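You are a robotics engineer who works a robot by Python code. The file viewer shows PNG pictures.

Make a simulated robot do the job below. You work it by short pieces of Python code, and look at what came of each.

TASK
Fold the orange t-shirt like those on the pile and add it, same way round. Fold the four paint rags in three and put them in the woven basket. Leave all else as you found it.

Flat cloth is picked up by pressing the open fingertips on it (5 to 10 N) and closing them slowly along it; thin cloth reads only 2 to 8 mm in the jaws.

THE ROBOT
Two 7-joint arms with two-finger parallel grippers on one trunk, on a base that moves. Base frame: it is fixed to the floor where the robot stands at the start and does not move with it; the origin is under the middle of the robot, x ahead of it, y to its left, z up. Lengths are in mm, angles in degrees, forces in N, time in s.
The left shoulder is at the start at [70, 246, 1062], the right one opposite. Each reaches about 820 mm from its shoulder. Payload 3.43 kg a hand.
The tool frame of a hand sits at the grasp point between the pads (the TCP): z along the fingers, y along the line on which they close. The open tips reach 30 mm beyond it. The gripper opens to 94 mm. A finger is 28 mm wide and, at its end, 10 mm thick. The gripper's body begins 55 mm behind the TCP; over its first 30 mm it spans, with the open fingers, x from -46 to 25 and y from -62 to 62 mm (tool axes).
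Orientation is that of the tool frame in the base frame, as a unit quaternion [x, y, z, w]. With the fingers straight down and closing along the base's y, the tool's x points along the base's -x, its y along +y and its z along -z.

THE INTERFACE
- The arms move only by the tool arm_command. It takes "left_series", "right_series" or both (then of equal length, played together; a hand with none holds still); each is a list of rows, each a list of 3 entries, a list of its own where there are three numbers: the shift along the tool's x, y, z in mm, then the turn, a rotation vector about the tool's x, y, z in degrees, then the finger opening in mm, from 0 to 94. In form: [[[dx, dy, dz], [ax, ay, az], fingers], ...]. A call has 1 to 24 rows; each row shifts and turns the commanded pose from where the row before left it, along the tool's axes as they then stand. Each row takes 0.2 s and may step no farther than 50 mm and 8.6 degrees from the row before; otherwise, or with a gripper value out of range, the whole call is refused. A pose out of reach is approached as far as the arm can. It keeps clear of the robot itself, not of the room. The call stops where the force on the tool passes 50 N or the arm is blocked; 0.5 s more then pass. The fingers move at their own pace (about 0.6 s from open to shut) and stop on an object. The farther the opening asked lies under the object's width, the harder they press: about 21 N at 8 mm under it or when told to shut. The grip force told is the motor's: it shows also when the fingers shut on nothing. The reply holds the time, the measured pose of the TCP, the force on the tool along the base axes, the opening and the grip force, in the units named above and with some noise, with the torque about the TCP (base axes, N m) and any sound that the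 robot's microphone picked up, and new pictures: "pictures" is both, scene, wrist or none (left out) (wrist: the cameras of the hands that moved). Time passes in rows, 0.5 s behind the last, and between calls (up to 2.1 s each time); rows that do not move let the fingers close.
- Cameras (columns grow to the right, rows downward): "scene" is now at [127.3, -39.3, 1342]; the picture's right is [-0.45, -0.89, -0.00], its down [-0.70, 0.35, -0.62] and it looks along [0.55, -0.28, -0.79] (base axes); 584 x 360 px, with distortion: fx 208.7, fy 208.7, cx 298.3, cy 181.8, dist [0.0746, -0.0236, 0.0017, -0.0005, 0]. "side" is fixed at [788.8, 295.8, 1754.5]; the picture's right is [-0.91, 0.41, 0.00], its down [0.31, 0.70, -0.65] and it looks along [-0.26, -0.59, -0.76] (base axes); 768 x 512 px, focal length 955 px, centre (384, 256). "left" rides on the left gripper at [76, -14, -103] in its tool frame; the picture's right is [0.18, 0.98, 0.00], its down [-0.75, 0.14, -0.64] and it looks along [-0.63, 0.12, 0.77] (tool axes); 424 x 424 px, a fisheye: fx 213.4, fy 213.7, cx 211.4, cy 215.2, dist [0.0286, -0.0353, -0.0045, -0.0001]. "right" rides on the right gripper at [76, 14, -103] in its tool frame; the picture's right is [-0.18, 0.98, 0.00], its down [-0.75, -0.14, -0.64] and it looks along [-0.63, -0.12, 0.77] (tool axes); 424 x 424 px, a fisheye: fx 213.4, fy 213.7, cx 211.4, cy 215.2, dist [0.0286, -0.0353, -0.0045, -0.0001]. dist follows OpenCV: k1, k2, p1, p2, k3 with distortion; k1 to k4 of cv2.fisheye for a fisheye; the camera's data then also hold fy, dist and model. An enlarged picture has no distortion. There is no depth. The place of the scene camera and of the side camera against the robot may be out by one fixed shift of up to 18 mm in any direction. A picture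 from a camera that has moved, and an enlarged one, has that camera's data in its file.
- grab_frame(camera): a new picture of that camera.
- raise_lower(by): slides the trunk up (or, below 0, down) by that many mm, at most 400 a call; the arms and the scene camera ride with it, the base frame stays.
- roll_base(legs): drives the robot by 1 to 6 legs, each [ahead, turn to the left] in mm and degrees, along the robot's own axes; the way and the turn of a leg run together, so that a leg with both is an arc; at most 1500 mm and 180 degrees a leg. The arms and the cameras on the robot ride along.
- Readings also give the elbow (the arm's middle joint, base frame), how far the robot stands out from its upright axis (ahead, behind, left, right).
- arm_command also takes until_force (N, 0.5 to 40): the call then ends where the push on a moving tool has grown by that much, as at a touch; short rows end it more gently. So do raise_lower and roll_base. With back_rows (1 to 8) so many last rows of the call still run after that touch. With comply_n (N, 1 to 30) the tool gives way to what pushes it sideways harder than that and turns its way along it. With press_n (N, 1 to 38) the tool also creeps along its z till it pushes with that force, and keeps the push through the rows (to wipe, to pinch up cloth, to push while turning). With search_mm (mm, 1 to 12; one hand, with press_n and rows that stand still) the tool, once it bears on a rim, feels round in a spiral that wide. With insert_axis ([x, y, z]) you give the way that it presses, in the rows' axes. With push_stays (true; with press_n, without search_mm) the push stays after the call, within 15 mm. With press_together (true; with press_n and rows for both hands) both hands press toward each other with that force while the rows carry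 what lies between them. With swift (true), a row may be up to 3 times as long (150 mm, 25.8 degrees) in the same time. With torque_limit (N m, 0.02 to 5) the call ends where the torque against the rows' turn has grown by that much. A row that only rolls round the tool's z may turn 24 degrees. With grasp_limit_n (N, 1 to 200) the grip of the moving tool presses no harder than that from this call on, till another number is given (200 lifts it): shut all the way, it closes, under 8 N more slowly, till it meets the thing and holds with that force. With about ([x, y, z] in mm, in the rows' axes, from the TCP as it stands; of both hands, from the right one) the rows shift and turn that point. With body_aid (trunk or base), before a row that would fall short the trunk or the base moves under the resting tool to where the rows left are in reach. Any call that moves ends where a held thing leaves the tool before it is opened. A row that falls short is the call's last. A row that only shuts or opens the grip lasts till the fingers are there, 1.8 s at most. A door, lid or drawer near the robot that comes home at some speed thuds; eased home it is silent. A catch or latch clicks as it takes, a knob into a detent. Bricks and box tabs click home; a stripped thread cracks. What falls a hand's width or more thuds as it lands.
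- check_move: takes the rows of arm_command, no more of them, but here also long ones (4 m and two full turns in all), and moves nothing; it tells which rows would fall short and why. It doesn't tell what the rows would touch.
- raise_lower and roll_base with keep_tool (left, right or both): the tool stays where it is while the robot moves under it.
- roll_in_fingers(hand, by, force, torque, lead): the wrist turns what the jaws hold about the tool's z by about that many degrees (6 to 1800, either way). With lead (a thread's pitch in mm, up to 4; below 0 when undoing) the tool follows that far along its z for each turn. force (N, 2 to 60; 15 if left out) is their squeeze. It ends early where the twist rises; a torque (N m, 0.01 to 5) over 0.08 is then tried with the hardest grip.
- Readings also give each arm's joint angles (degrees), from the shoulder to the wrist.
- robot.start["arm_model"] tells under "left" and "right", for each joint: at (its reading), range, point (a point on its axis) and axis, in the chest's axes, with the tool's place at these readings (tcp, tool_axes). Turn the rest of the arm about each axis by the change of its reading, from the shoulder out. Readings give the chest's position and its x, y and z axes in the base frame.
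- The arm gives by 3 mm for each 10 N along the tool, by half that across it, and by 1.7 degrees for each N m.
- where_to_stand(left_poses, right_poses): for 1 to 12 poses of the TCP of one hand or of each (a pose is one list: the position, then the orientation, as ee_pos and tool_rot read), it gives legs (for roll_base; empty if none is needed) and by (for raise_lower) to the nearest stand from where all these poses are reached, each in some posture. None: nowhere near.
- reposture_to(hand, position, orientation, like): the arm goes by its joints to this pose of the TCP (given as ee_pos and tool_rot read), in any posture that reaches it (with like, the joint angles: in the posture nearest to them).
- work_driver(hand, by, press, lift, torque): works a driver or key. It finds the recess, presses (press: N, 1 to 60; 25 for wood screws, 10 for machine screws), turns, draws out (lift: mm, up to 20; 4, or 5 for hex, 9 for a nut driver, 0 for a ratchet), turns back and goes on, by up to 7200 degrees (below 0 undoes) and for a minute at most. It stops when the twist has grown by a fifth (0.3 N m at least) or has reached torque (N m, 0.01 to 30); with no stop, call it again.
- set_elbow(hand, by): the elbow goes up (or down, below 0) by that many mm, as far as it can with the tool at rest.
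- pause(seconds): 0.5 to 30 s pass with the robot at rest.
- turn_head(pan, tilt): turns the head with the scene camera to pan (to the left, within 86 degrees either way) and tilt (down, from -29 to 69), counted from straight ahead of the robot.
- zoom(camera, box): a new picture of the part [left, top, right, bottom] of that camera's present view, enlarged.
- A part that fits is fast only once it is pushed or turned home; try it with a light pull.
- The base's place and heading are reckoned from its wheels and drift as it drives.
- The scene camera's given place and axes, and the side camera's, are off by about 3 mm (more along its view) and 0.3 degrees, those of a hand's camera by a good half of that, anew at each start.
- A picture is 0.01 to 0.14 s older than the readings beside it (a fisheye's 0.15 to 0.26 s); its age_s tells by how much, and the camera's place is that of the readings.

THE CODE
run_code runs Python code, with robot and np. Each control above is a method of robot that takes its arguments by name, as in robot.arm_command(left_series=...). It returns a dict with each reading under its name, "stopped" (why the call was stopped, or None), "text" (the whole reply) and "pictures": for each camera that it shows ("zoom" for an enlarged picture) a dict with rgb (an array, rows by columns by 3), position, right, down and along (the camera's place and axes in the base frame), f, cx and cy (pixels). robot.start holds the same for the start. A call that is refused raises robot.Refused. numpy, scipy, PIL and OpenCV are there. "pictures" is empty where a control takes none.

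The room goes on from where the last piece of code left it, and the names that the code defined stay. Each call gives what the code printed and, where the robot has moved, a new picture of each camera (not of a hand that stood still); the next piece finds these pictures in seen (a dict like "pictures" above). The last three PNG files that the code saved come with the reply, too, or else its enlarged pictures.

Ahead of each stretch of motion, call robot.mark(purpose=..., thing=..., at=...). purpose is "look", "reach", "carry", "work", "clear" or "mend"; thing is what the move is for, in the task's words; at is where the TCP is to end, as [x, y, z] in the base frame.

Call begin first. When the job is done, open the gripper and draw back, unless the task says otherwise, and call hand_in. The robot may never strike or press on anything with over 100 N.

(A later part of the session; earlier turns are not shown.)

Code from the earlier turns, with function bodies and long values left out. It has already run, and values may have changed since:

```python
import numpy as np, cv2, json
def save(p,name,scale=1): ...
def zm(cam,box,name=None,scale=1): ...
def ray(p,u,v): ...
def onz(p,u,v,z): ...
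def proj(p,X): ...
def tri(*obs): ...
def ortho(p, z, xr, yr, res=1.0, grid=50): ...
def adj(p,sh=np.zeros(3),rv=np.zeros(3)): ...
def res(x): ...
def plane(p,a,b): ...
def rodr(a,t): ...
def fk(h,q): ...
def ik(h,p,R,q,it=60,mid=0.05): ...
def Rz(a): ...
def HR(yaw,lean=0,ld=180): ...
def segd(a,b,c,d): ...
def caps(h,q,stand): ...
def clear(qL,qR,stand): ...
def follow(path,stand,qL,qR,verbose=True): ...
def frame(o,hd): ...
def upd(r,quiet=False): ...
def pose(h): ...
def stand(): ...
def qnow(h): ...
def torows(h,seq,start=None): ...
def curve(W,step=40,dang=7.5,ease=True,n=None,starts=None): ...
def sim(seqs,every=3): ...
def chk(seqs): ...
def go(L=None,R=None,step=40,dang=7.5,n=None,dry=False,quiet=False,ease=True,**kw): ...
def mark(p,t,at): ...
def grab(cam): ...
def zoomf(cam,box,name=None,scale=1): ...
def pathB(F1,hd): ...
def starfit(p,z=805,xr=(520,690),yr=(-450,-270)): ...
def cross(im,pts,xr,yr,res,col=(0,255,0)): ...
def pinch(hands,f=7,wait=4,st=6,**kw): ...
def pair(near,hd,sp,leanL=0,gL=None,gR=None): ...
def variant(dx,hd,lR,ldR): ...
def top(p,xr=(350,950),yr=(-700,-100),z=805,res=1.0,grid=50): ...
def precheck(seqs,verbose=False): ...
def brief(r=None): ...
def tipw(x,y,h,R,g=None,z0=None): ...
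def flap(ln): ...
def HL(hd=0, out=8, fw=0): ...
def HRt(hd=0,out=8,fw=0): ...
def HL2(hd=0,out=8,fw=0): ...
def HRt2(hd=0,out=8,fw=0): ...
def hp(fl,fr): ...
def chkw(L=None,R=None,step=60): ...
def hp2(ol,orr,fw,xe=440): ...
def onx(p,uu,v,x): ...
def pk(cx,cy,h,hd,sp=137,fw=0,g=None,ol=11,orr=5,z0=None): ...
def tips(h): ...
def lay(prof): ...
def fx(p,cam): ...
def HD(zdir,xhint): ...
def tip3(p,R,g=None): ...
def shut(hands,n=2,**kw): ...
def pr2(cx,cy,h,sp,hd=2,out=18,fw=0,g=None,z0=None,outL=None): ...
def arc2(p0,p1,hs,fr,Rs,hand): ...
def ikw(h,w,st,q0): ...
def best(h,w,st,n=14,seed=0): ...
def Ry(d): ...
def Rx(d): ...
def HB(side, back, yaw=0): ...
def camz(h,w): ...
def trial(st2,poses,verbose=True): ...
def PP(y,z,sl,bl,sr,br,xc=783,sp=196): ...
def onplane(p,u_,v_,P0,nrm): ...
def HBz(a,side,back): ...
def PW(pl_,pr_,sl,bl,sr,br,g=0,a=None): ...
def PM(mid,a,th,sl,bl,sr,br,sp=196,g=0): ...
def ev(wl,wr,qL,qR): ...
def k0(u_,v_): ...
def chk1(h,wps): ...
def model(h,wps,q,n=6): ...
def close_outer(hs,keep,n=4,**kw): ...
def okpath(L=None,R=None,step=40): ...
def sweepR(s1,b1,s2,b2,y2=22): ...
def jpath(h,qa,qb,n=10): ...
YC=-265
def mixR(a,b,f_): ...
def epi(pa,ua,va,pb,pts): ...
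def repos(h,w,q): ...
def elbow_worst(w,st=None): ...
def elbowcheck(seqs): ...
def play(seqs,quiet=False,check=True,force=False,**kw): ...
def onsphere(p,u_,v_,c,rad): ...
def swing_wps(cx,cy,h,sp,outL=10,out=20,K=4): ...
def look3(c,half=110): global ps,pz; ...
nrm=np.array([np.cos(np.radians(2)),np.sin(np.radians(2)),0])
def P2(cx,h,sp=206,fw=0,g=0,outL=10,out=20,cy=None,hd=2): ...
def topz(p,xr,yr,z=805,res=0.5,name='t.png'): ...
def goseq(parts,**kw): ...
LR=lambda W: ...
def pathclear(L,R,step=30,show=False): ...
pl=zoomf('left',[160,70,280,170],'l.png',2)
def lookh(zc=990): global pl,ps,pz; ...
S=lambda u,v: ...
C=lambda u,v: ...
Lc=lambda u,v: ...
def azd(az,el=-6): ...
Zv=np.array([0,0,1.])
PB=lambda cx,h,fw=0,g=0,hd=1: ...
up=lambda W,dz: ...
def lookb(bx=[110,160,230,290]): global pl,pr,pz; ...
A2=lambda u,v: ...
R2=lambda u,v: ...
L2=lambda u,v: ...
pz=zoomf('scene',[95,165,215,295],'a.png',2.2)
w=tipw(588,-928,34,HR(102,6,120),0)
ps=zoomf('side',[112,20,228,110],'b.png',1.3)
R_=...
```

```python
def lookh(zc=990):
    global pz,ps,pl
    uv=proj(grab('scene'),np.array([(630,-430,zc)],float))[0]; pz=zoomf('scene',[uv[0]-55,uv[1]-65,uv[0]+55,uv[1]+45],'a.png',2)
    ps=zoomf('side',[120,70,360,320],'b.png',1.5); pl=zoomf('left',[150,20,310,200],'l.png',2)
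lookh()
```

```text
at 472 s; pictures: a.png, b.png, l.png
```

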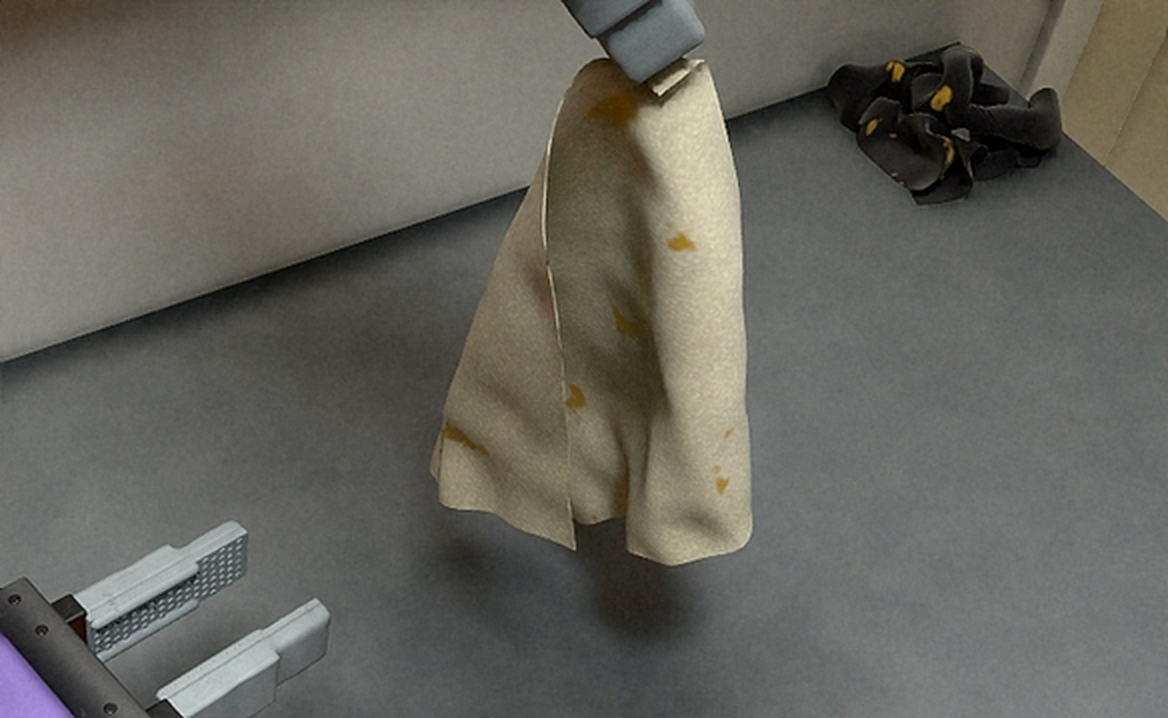

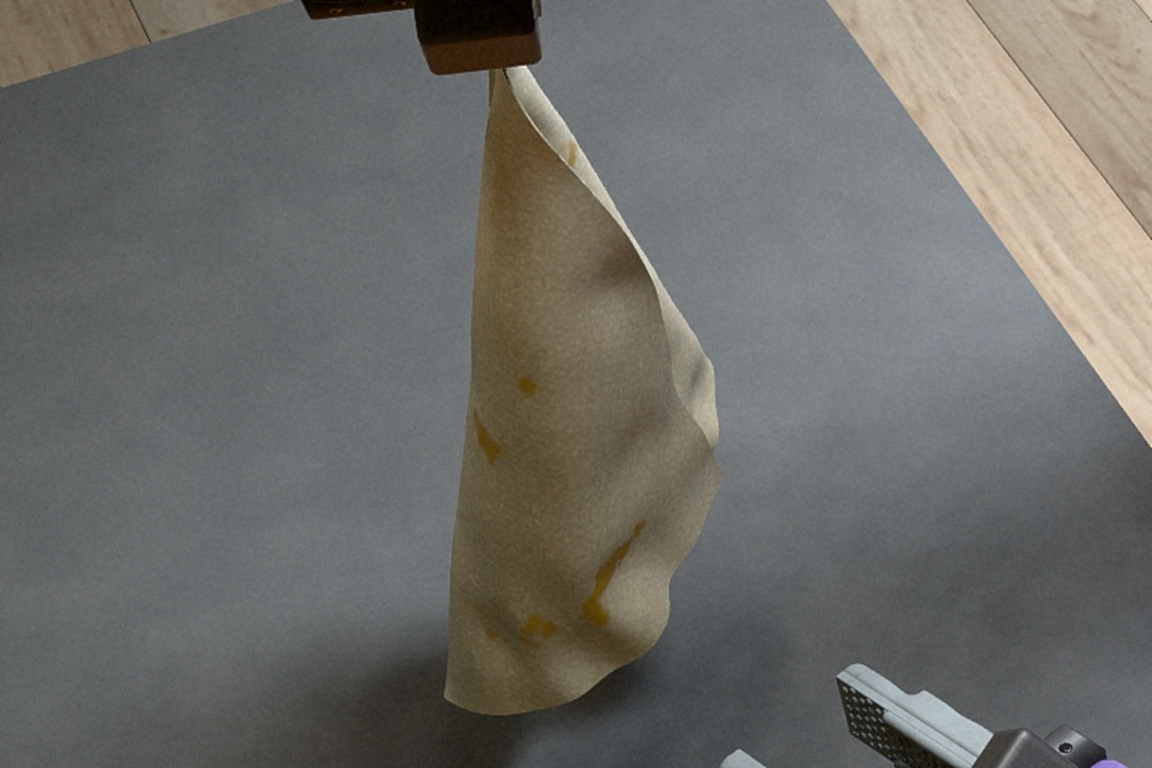

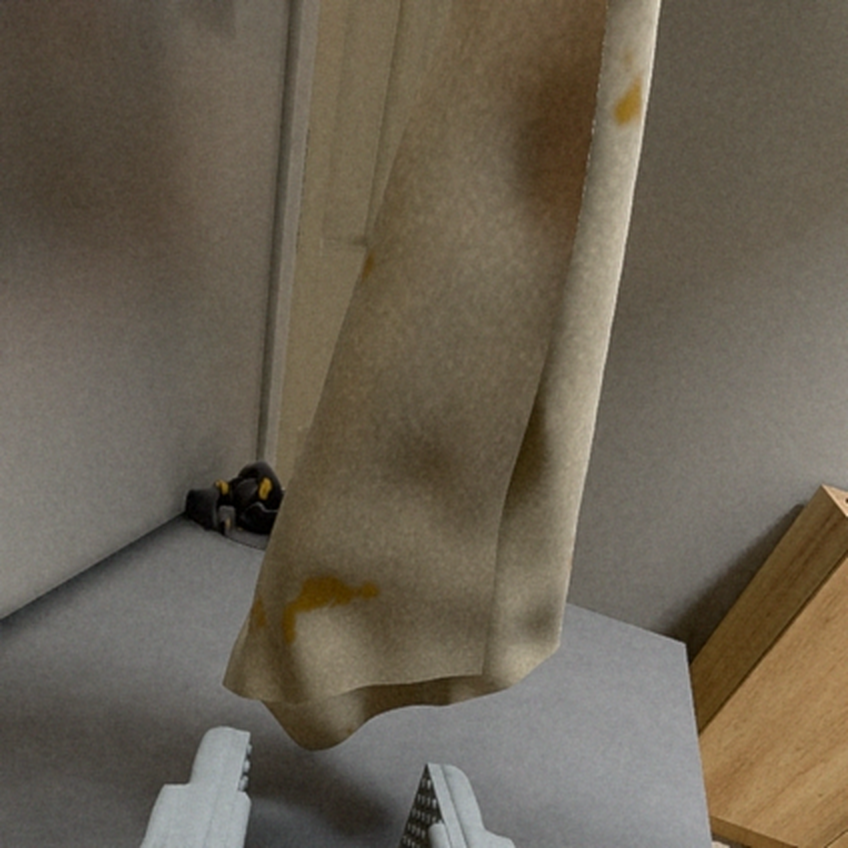

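```python
print('corner',tri(S(722,480),C(575,550),Lc(484,675)))
eB=[(575/2,550/2),(568/2,420/2),(556/2,310/2),(546/2,230/2),(548/2,150/2),(575/2,75/2)]
for uv in [(705,440),(675,385),(663,310),(635,245),(580,175)]: print(uv,epi(ps,uv[0]/1.5,uv[1]/1.5,pz,eB))
eC=[(575/2,550/2),(520/2,528/2),(490/2,511/2),(440/2,503/2)]
for uv in [(700,535),(672,580),(665,635)]: print('bot',uv,epi(ps,uv[0]/1.5,uv[1]/1.5,pz,eC))
print('spot',tri(S(596,608),C(452,432),Lc(315,595)),tri(S(640,525),C(485,451),Lc(372,591)))
print(tips('right'))
```

```text
corner (array([ 587.7, -409.7,  963.5]), [8.5, 4.3, 5.3])
(705, 440) (array([ 596. , -404.3, 1005.8]), 0.3)
(675, 385) (array([ 603.7, -405. , 1035.5]), 0.3)
(663, 310) (array([ 606. , -399.8, 1077.4]), 0.0)
(635, 245) (array([ 613. , -397.6, 1111.6]), 0.1)
(580, 175) (array([ 626.4, -401. , 1143.3]), 0.2)
bot (700, 535) (array([ 599. , -412.6,  946. ]), 1.2)
bot (672, 580) (array([ 614.4, -404.9,  937.5]), 0.0)
bot (665, 635) (array([ 631.4, -359.9,  966.1]), 1.4)
spot (array([ 653.1, -373. ,  981.2]), [4.9, 4.3, 0.9]) (array([ 632. , -383. ,  990.8]), [6.2, 1.4, 5.8])
[ 636.31000477 -445.41573493 1177.1783331 ]
at 472 s; pictures: none, as the robot has not moved
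```

```python
t0=tips('right')
for rot,ln in [(-100,35),(-85,35),(-70,35),(-100,25),(-85,25),(-100,15)]:
    for t1 in [(636,-446,1178),(610,-440,1165)]:
        R_=[tip3(t1,Rz(rot)@HR(90,ln,90),0)]
        ok=okpath(None,R_,25); q,e=ikw('right',R_[0],stand(),qnow('right'))
        print(rot,ln,t1,ok,round(e),np.degrees(q).round(),clear(qnow('left'),q,stand()))
lookh()
```

```text
-100 35 (636, -446, 1178) 13 0 [ 147.   -4.   -8.   69.   71. -150.   64.] {'arms': 235, 'shelf': 44, 'wall': 154, 'table': 169, 'body': 136}
-100 35 (610, -440, 1165) 13 0 [ 151.   -8.  -11.   79.   66. -140.   53.] {'arms': 220, 'shelf': 69, 'wall': 179, 'table': 169, 'body': 107}
-85 35 (636, -446, 1178) 11 0 [ 147.   -9.   -9.   69.   66. -149.   49.] {'arms': 234, 'shelf': 41, 'wall': 151, 'table': 169, 'body': 118}
-85 35 (610, -440, 1165) 11 0 [ 152.  -11.   -8.   79.   60. -139.   40.] {'arms': 218, 'shelf': 66, 'wall': 176, 'table': 169, 'body': 95}
-70 35 (636, -446, 1178) 9 0 [ 148.  -11.   -6.   71.   55. -143.   32.] {'arms': 233, 'shelf': 47, 'wall': 157, 'table': 169, 'body': 103}
-70 35 (610, -440, 1165) 9 0 [ 154.  -12.   -4.   80.   50. -135.   26.] {'arms': 218, 'shelf': 72, 'wall': 182, 'table': 169, 'body': 82}
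-100 25 (636, -446, 1178) 13 0 [ 154.   -8.  -11.   77.   59. -130.   46.] {'arms': 235, 'shelf': 76, 'wall': 186, 'table': 169, 'body': 101}
-100 25 (610, -440, 1165) 13 0 [ 159.   -9.  -10.   86.   54. -123.   42.] {'arms': 220, 'shelf': 102, 'wall': 212, 'table': 169, 'body': 83}
-85 25 (636, -446, 1178) 11 0 [ 154.   -9.   -8.   77.   52. -129.   34.] {'arms': 235, 'shelf': 74, 'wall': 184, 'table': 169, 'body': 95}
-85 25 (610, -440, 1165) 11 0 [ 159.   -9.   -6.   86.   48. -122.   30.] {'arms': 219, 'shelf': 100, 'wall': 210, 'table': 169, 'body': 79}
-100 15 (636, -446, 1178) 14 0 [ 162.  -10.  -11.   86.   50. -114.   36.] {'arms': 236, 'shelf': 111, 'wall': 221, 'table': 169, 'body': 73}
-100 15 (610, -440, 1165) 14 0 [ 167.  -10.   -9.   94.   47. -108.   33.] {'arms': 220, 'shelf': 137, 'wall': 247, 'table': 169, 'body': 57}
at 472 s; pictures: scene, side, a.png, b.png, l.png
```

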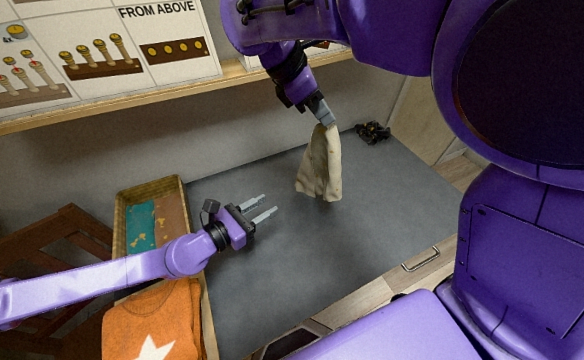

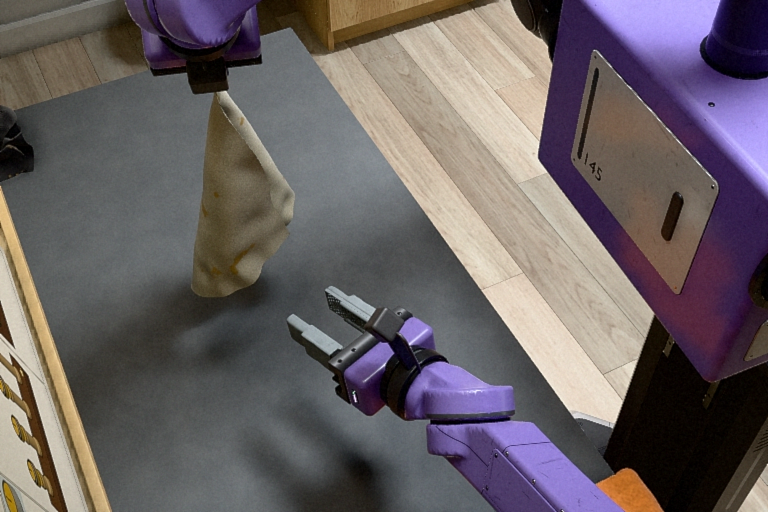

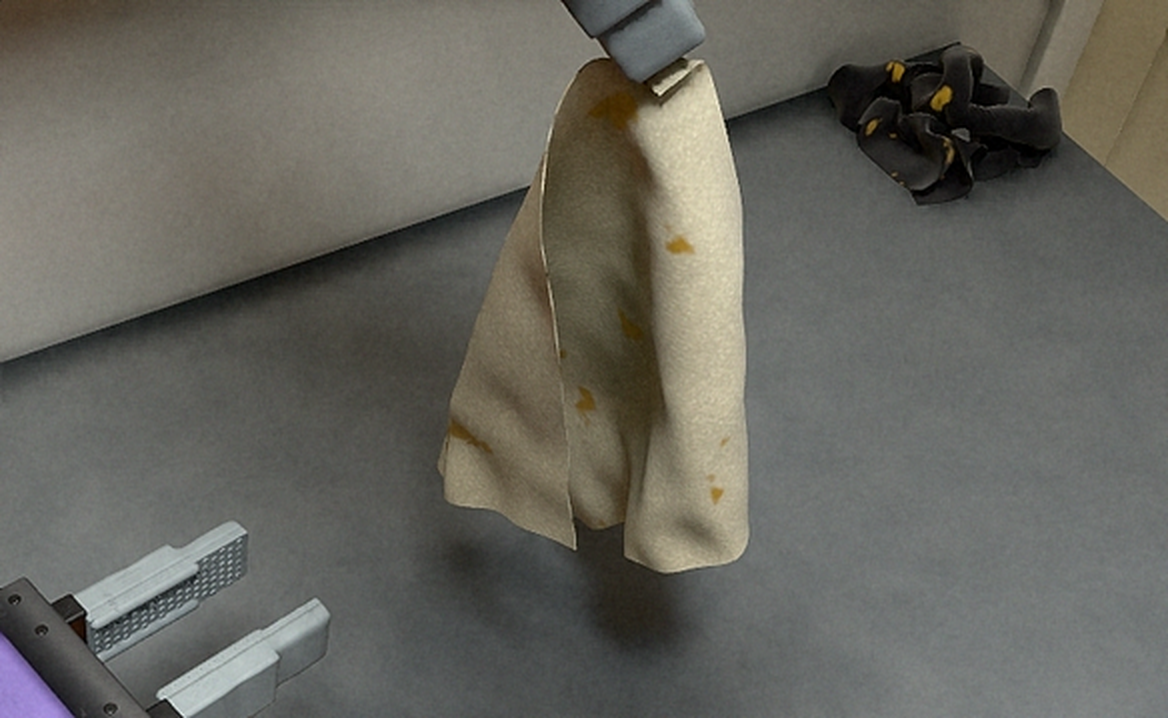

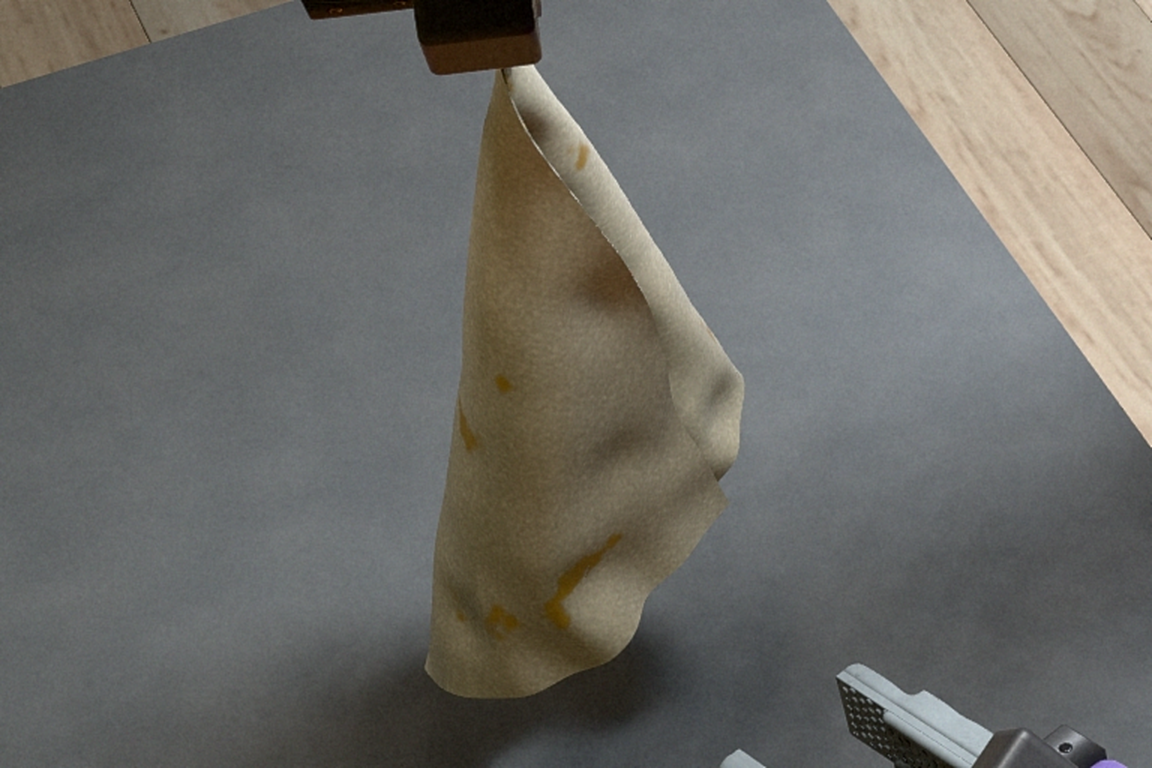

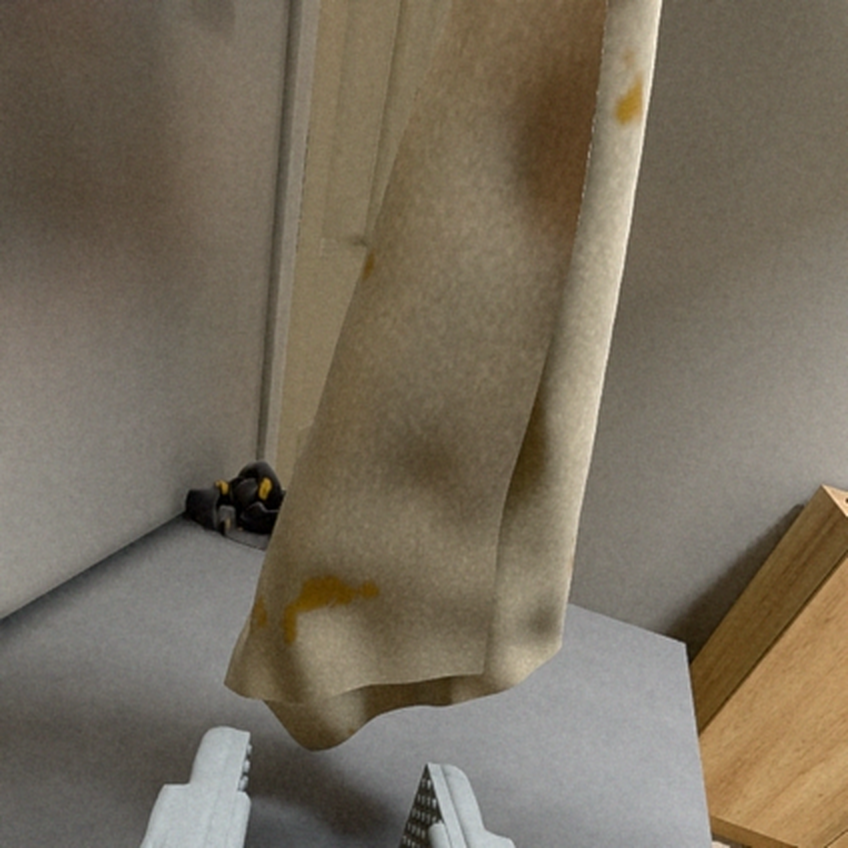

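```python
t1=np.array([610,-452,1172.]); Rr=Rz(-104)@HR(90,30,90)
d=azd(-66); G=HD(d,Zv); T=np.array([650,-416,976.])
Lw=[tip3(T-d*75,G,44)]; R_=[tip3(t1,Rr,0)]
print(okpath(Lw,R_,25),okpath(Lw+[tip3(T,G,44)],R_*2,25))
mark('reach','cream paint rag',Lw[-1][0])
r=go(Lw,R_,step=25,dang=6)
def lookh(zc=990):
    global pz,ps,pl
    uv=proj(grab('scene'),np.array([(630,-430,zc)],float))[0]; grab('side'); grab('left')
    pz=zoomf('scene',[uv[0]-55,uv[1]-65,uv[0]+55,uv[1]+45],'a.png',2)
    ps=zoomf('side',[120,70,360,320],'b.png',1.5); pl=zoomf('left',[140,50,300,230],'l.png',2)
lookh()
```

```text
14 17
t=475.9 stopped=None
  l p=[607.4, -320.3, 986.9] F=[-0.3, 2.0, -3.3] grip=44.3 gf=0
  r p=[624.6, -454.9, 1198.0] F=[-0.7, 0.1, 0.7] grip=1.9 gf=8
  stops so far: 1
at 477 s; pictures: scene, right, left, side, a.png, b.png, l.png
```

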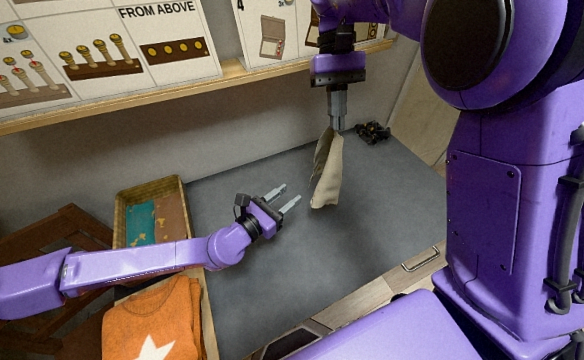

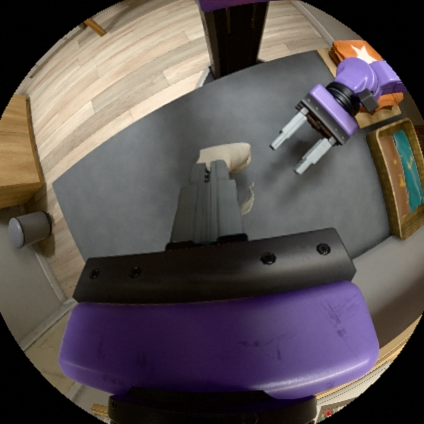

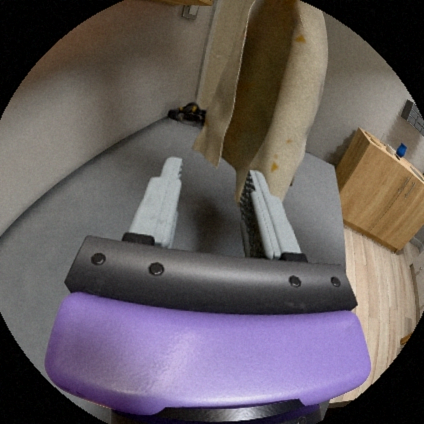

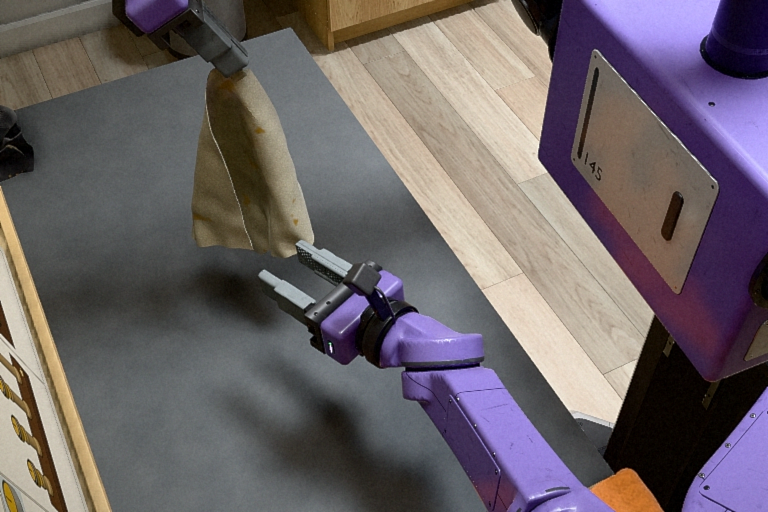

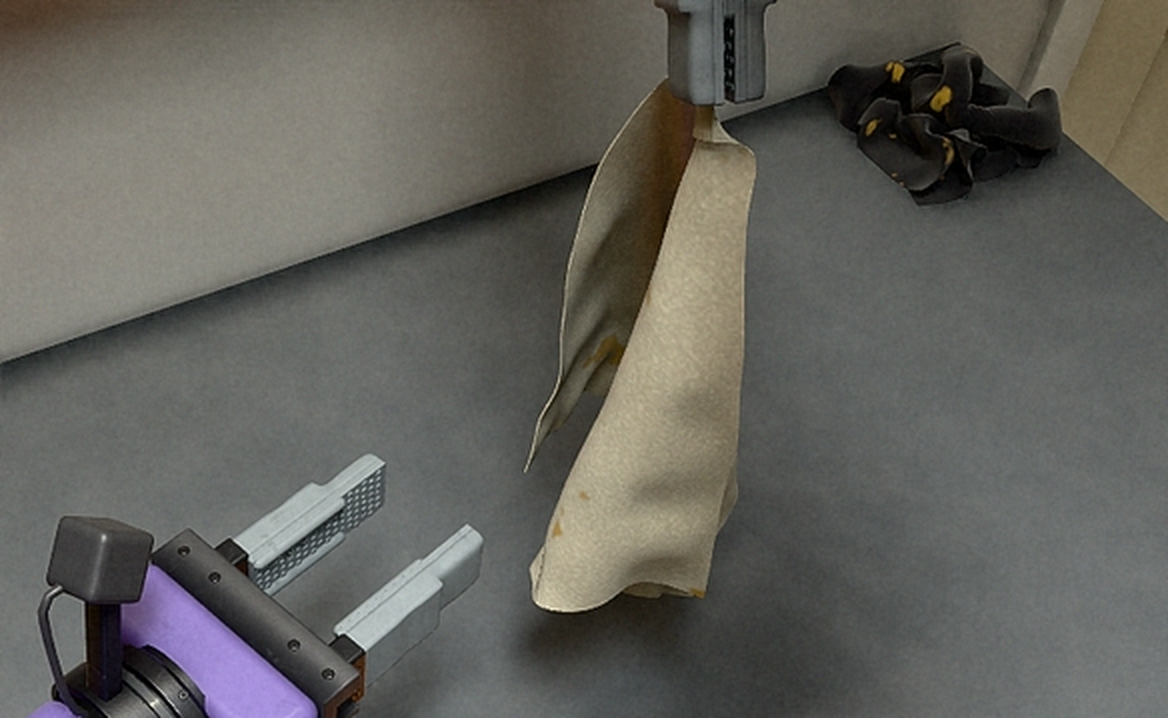

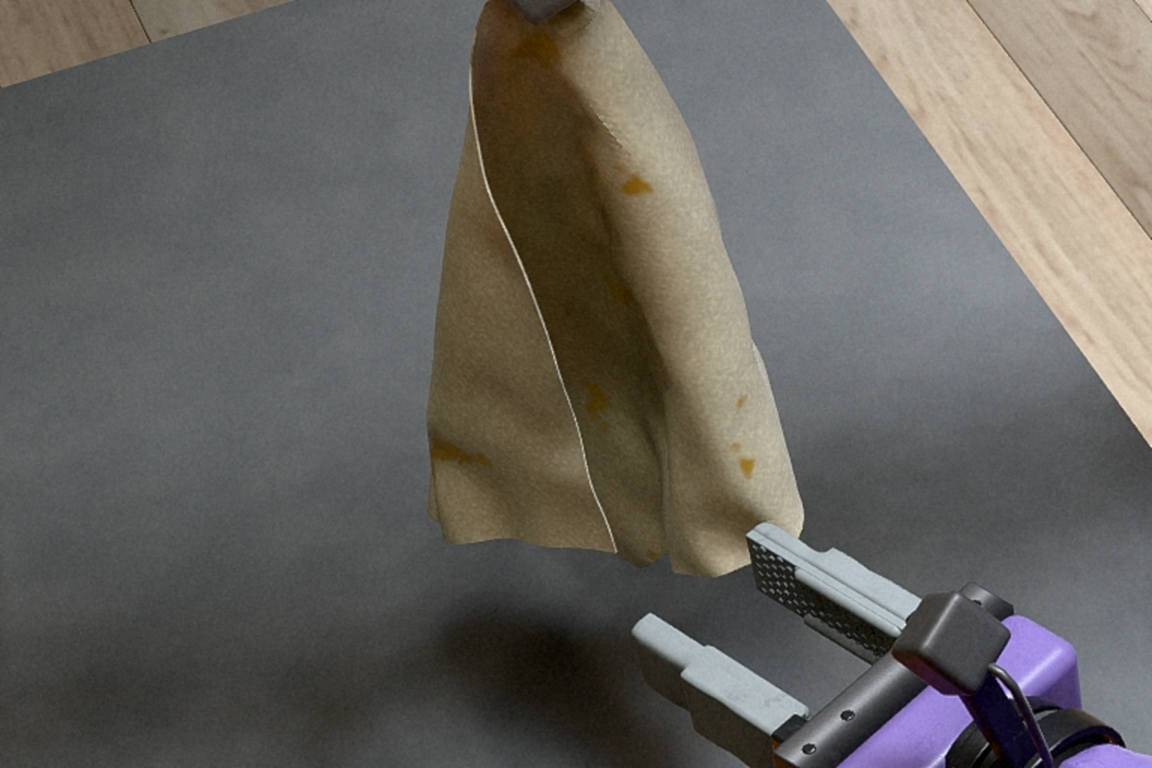

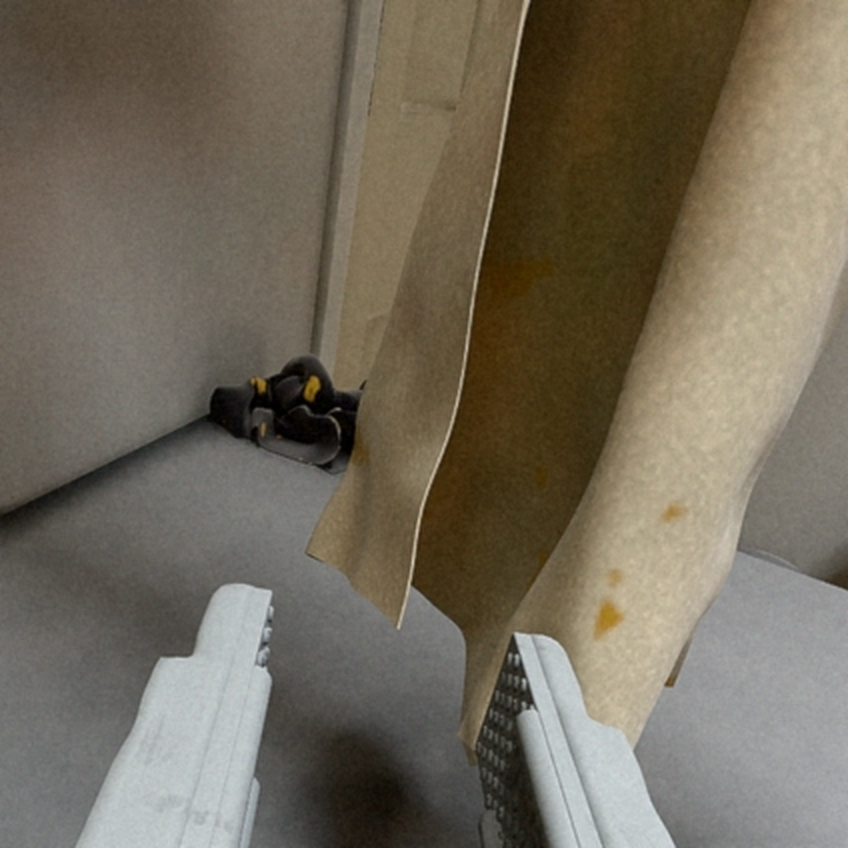

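```python
print('corner',tri(S(616,552),C(526,471),Lc(399,628)))
eB=[(526/2,471/2),(540/2,420/2),(558/2,380/2),(565/2,280/2),(595/2,175/2)]
for uv in [(605,518),(590,480),(575,415),(545,330)]: print(uv,epi(ps,uv[0]/1.5,uv[1]/1.5,pz,eB))
print('spot',tri(S(455,453),C(603,352),Lc(360,455)))
print('bottom',epi(ps,540/1.5,545/1.5,pl,[(399/2,628/2),(345/2,575/2),(308/2,553/2)]))
print('fold spots',tri(S(747,466),C(557,527),Lc(608,617)),tri(S(742,401),C(585,495),Lc(673,512)), 'fold edge',tri(S(674,572),C(531,572),Lc(462,740)))
print(tips('left'))
```

```text
corner (array([ 634. , -404.8,  959.4]), [2.1, 3.1, 3.9])
(605, 518) (array([ 634.8, -406.7,  979.4]), 0.1)
(590, 480) (array([ 637. , -411.2,  996.1]), 0.0)
(575, 415) (array([ 637. , -418. , 1022.5]), 0.2)
(545, 330) (array([ 641.9, -420.2, 1064.1]), 0.0)
spot (array([ 675.4, -462.6,  974.3]), [1.9, 1.2, 2.1])
bottom (array([ 652. , -448.1,  929.2]), 0.0)
fold spots (array([ 583.4, -394.7,  991.2]), [3.4, 2.2, 3.9]) (array([ 580. , -404.4, 1013.8]), [3.3, 2.1, 3.1]) fold edge (array([ 607.1, -400.1,  933.3]), [10.4, 7.7, 3.5])
[ 619.52332364 -347.53761167  983.56270552]
at 477 s; pictures: none, as the robot has not moved
```

```python
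G=HD(azd(-64),Zv); T=np.array([644,-423,976.]); Lw=[tip3(T,G,36)]
print(okpath(Lw,None,20))
mark('reach','cream paint rag',Lw[-1][0])
r=go(Lw,None,step=20,quiet=True)
r=shut(['left'],1)
lookh()
print(tips('left'),tips('right'),np.linalg.norm(tips('left')-tips('right')))
```

```text
6
t=479.1 stopped=None
  l p=[631.3, -397.0, 979.2] F=[0.2, 2.4, -3.0] grip=1.9 gf=21
  r p=[624.9, -455.4, 1197.6] F=[-0.5, 0.1, 0.7] grip=1.9 gf=7
  stops so far: 1
[ 644.40084434 -423.80668269  976.07435755] [ 610.21760439 -451.81283267 1171.68553512] 200.54069692302838
at 481 s; pictures: scene, left, side, a.png, b.png, l.png
```

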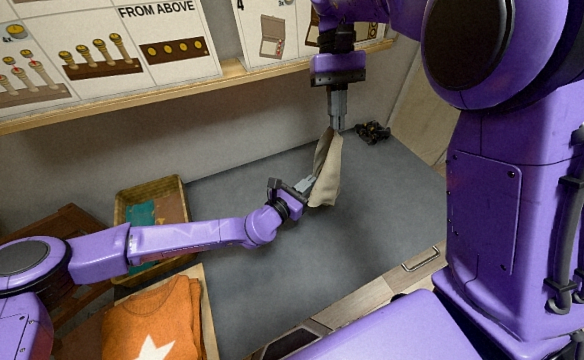

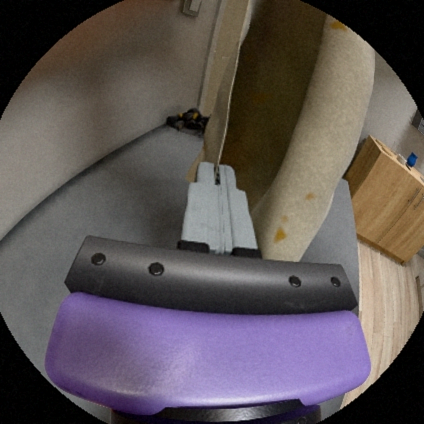

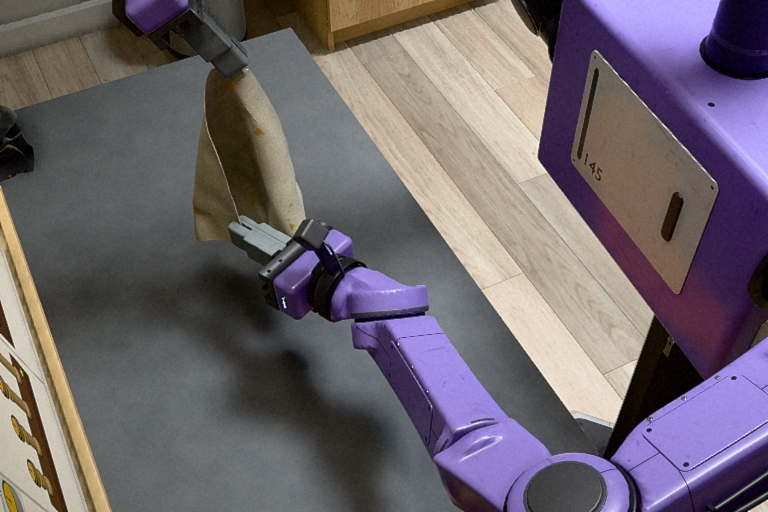

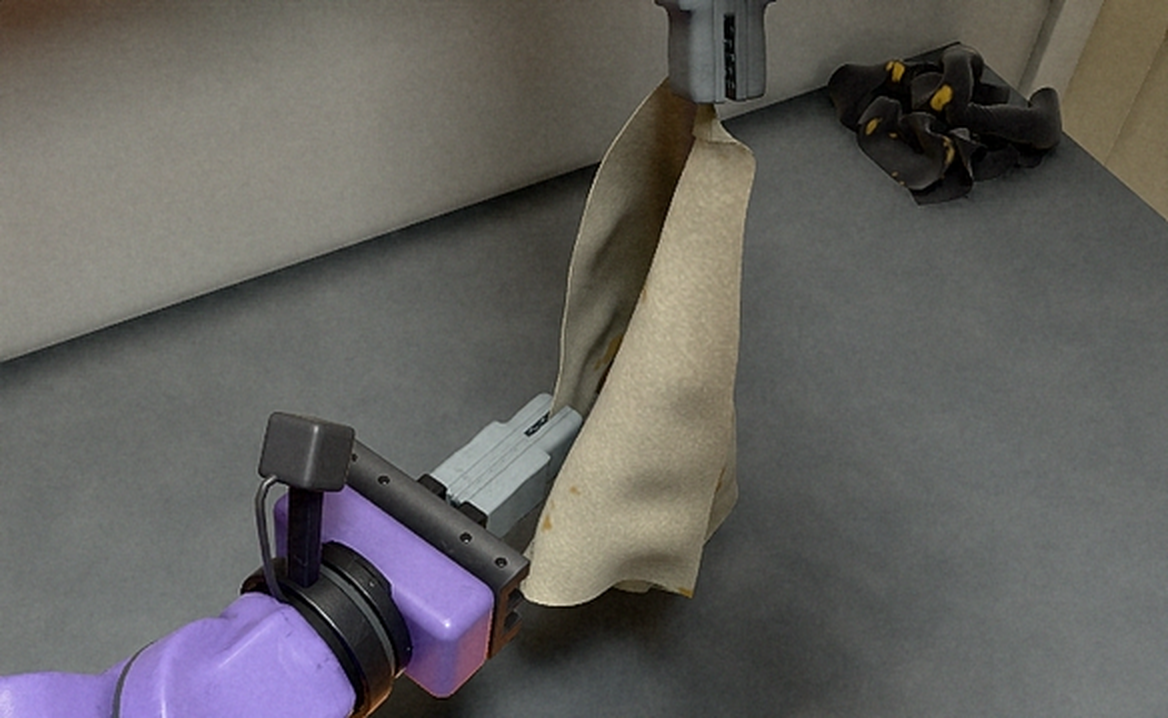

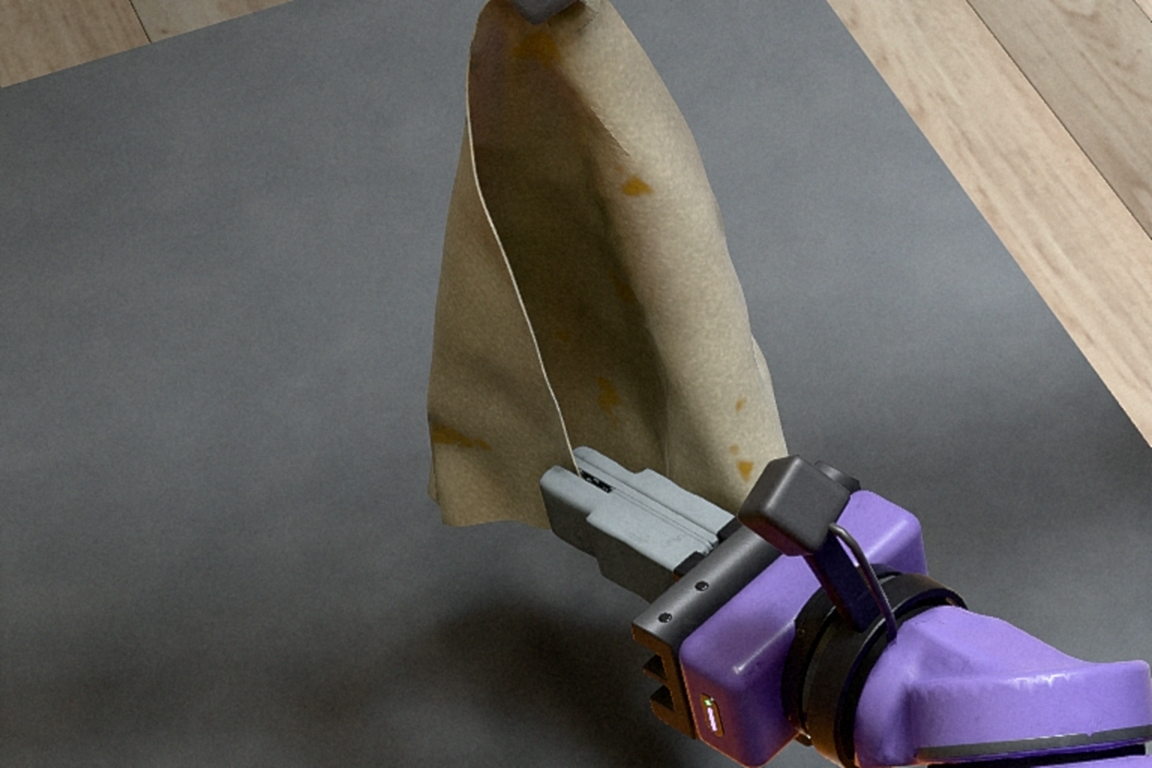

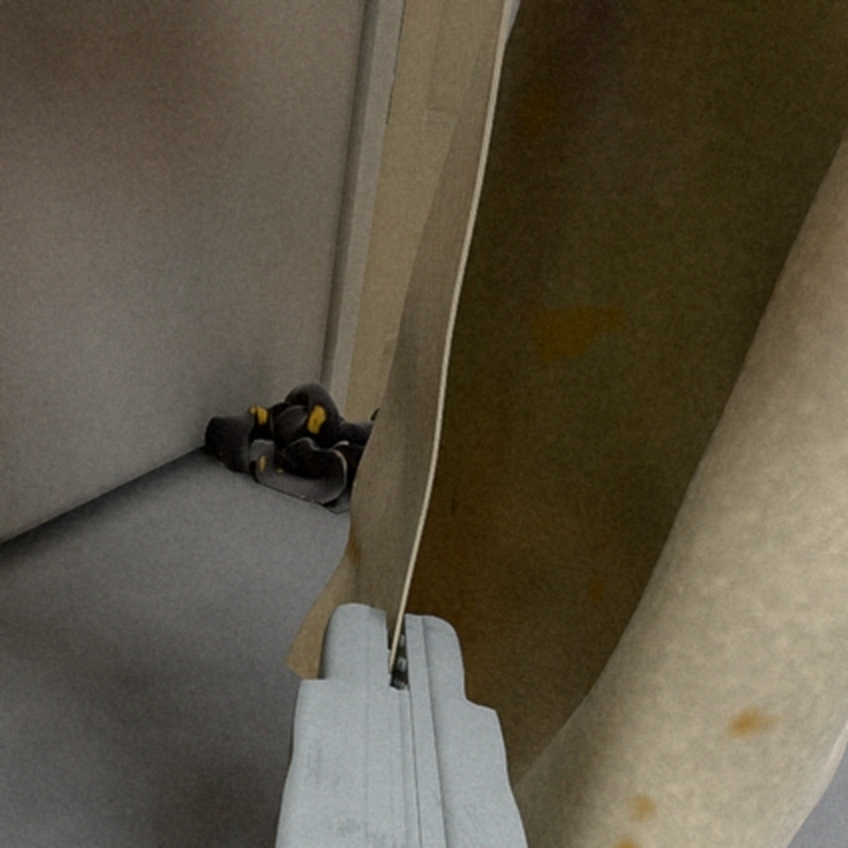

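```python
L,R=swing_wps(745,YC,272,203,outL=6,out=8,K=5)
print(pathclear(L,R,35), elbowcheck(curve({'left':L,'right':R},35,7.5,True))[1])
mark('work','cream paint rag',R[-1][0])
r=go(L,R,step=35)
look3((745,YC,950),130)
```

```text
{'arms': np.int64(90), 'shelf': np.int64(23), 'wall': np.int64(133), 'span': (np.int64(194), np.int64(203)), 'err': array([0, 0]), 'ok': 17} [110, 125, 141, 154, 164, 172, 177, 179, 179, 177, 173, 166, 158, 148, 136, 126, 121]
t=485.0 stopped=None
  l p=[741.6, -160.0, 1103.5] F=[-0.6, -0.3, -0.9] grip=1.9 gf=21
  r p=[749.0, -371.3, 1104.5] F=[-0.4, -0.5, -0.3] grip=1.9 gf=8
  stops so far: 1
at 485 s; pictures: scene, right, left, side, a.png, b.png
```

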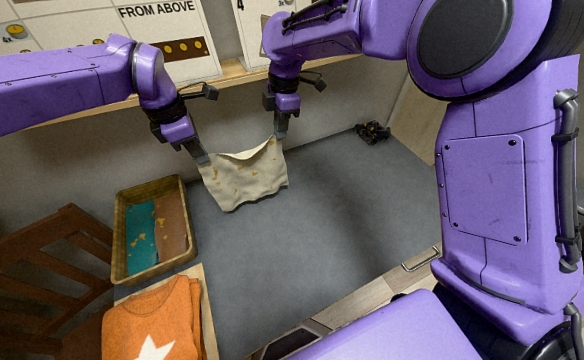

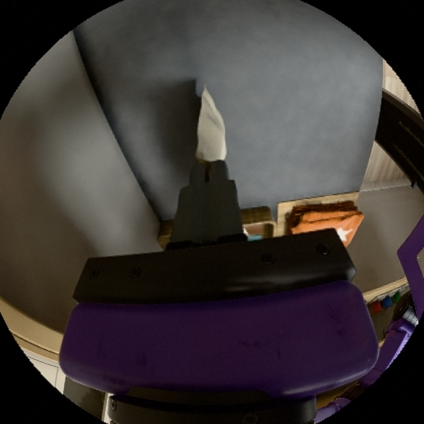

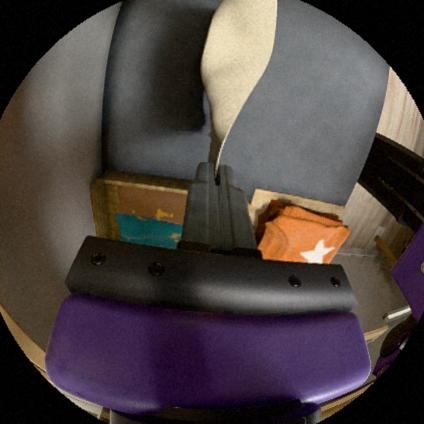

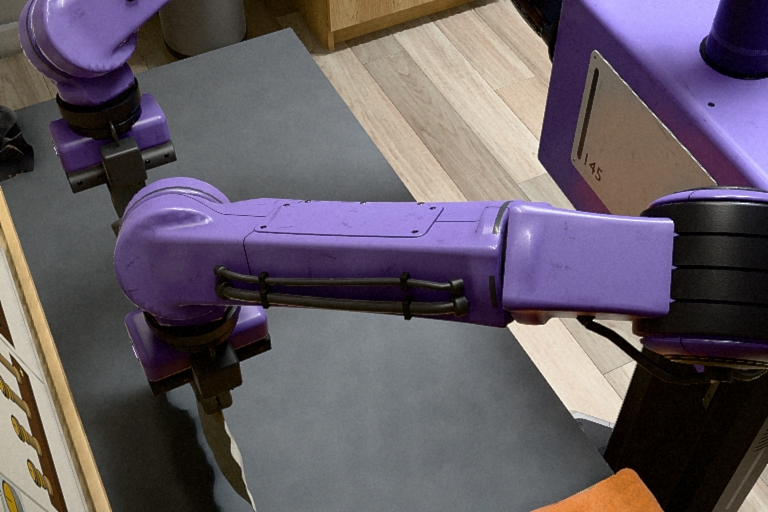

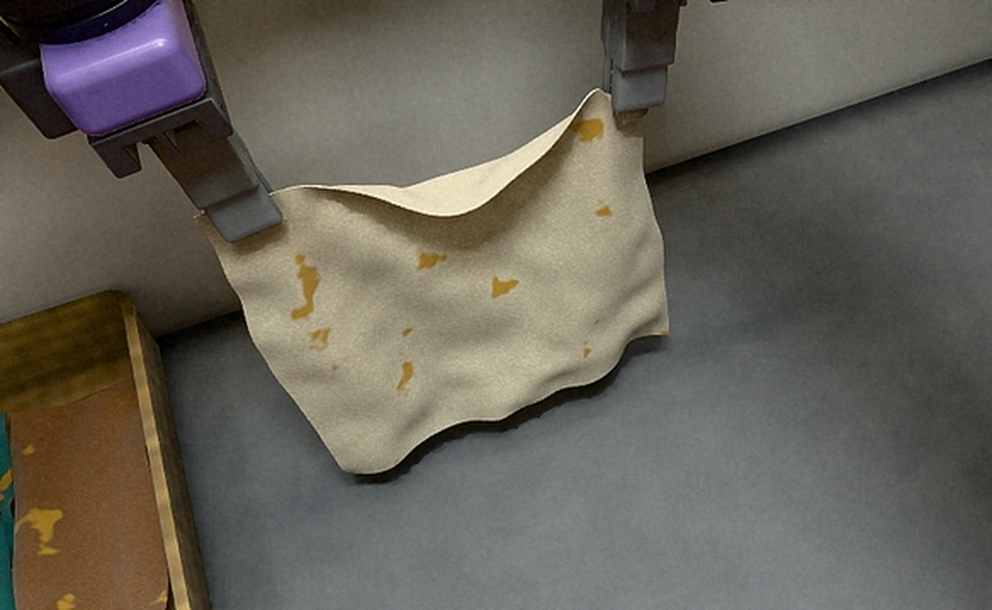

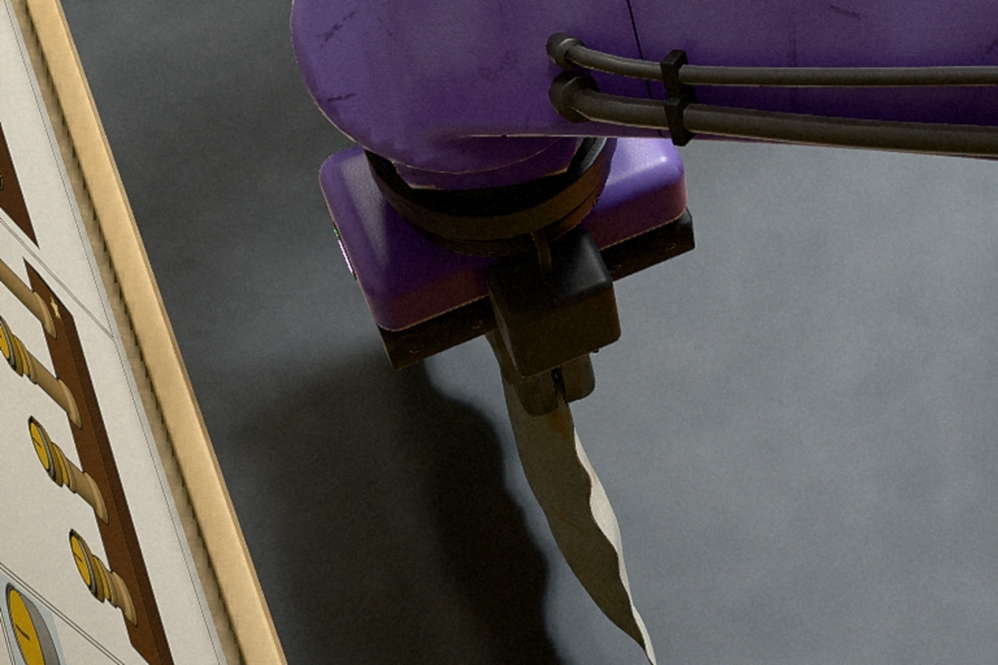

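```python
pl=grab('left')
ed=[(219,175),(222,150),(232,125),(250,95),(266,65),(275,35),(277,0)]
pts=[]
for uv in [(272,194),(300,185),(340,193),(390,207),(445,215),(490,198),(530,165),(565,125),(590,93),(610,95)]:
    X,e=epi(pz,uv[0]/1.7,uv[1]/1.7,pl,ed); print(uv,X,e); pts.append(X)
for nm,(u,v) in dict(bl=(340,468),bm=(500,419),br=(668,334),rt=(642,135)).items(): print(nm,onplane(pz,u/1.7,v/1.7,(745,YC,0),nrm).round())
print(tips('left'),tips('right'))
pl2=zoomf('left',[150,0,310,190],'l.png',2)
```

```text
(272, 194) [ 739.1 -176.8 1086.6] 0.1
(300, 185) [ 740.5 -190.4 1086.1] 0.1
(340, 193) [ 736.6 -206.7 1077.6] 0.1
(390, 207) [ 728.9 -227.1 1066.5] 0.1
(445, 215) [ 722.  -251.8 1057. ] 0.1
(490, 198) [ 721.9 -276.5 1059.6] 0.2
(530, 165) [ 728.  -301.3 1068.3] 0.2
(565, 125) [ 731.6 -313.8 1077.2] 12.0
(590, 93) [ 733.6 -320.9 1085.7] 22.4
(610, 95) [ 732.3 -328.1 1080.1] 25.9
bl [ 741. -142.  848.]
bm [ 744. -249.  835.]
br [ 749. -377.  859.]
rt [ 749. -370. 1047.]
[ 741.66163933 -163.22122572 1073.6735033 ] [ 749.0735049  -367.10697756 1074.7945601 ]
at 486 s; pictures: l.png
```

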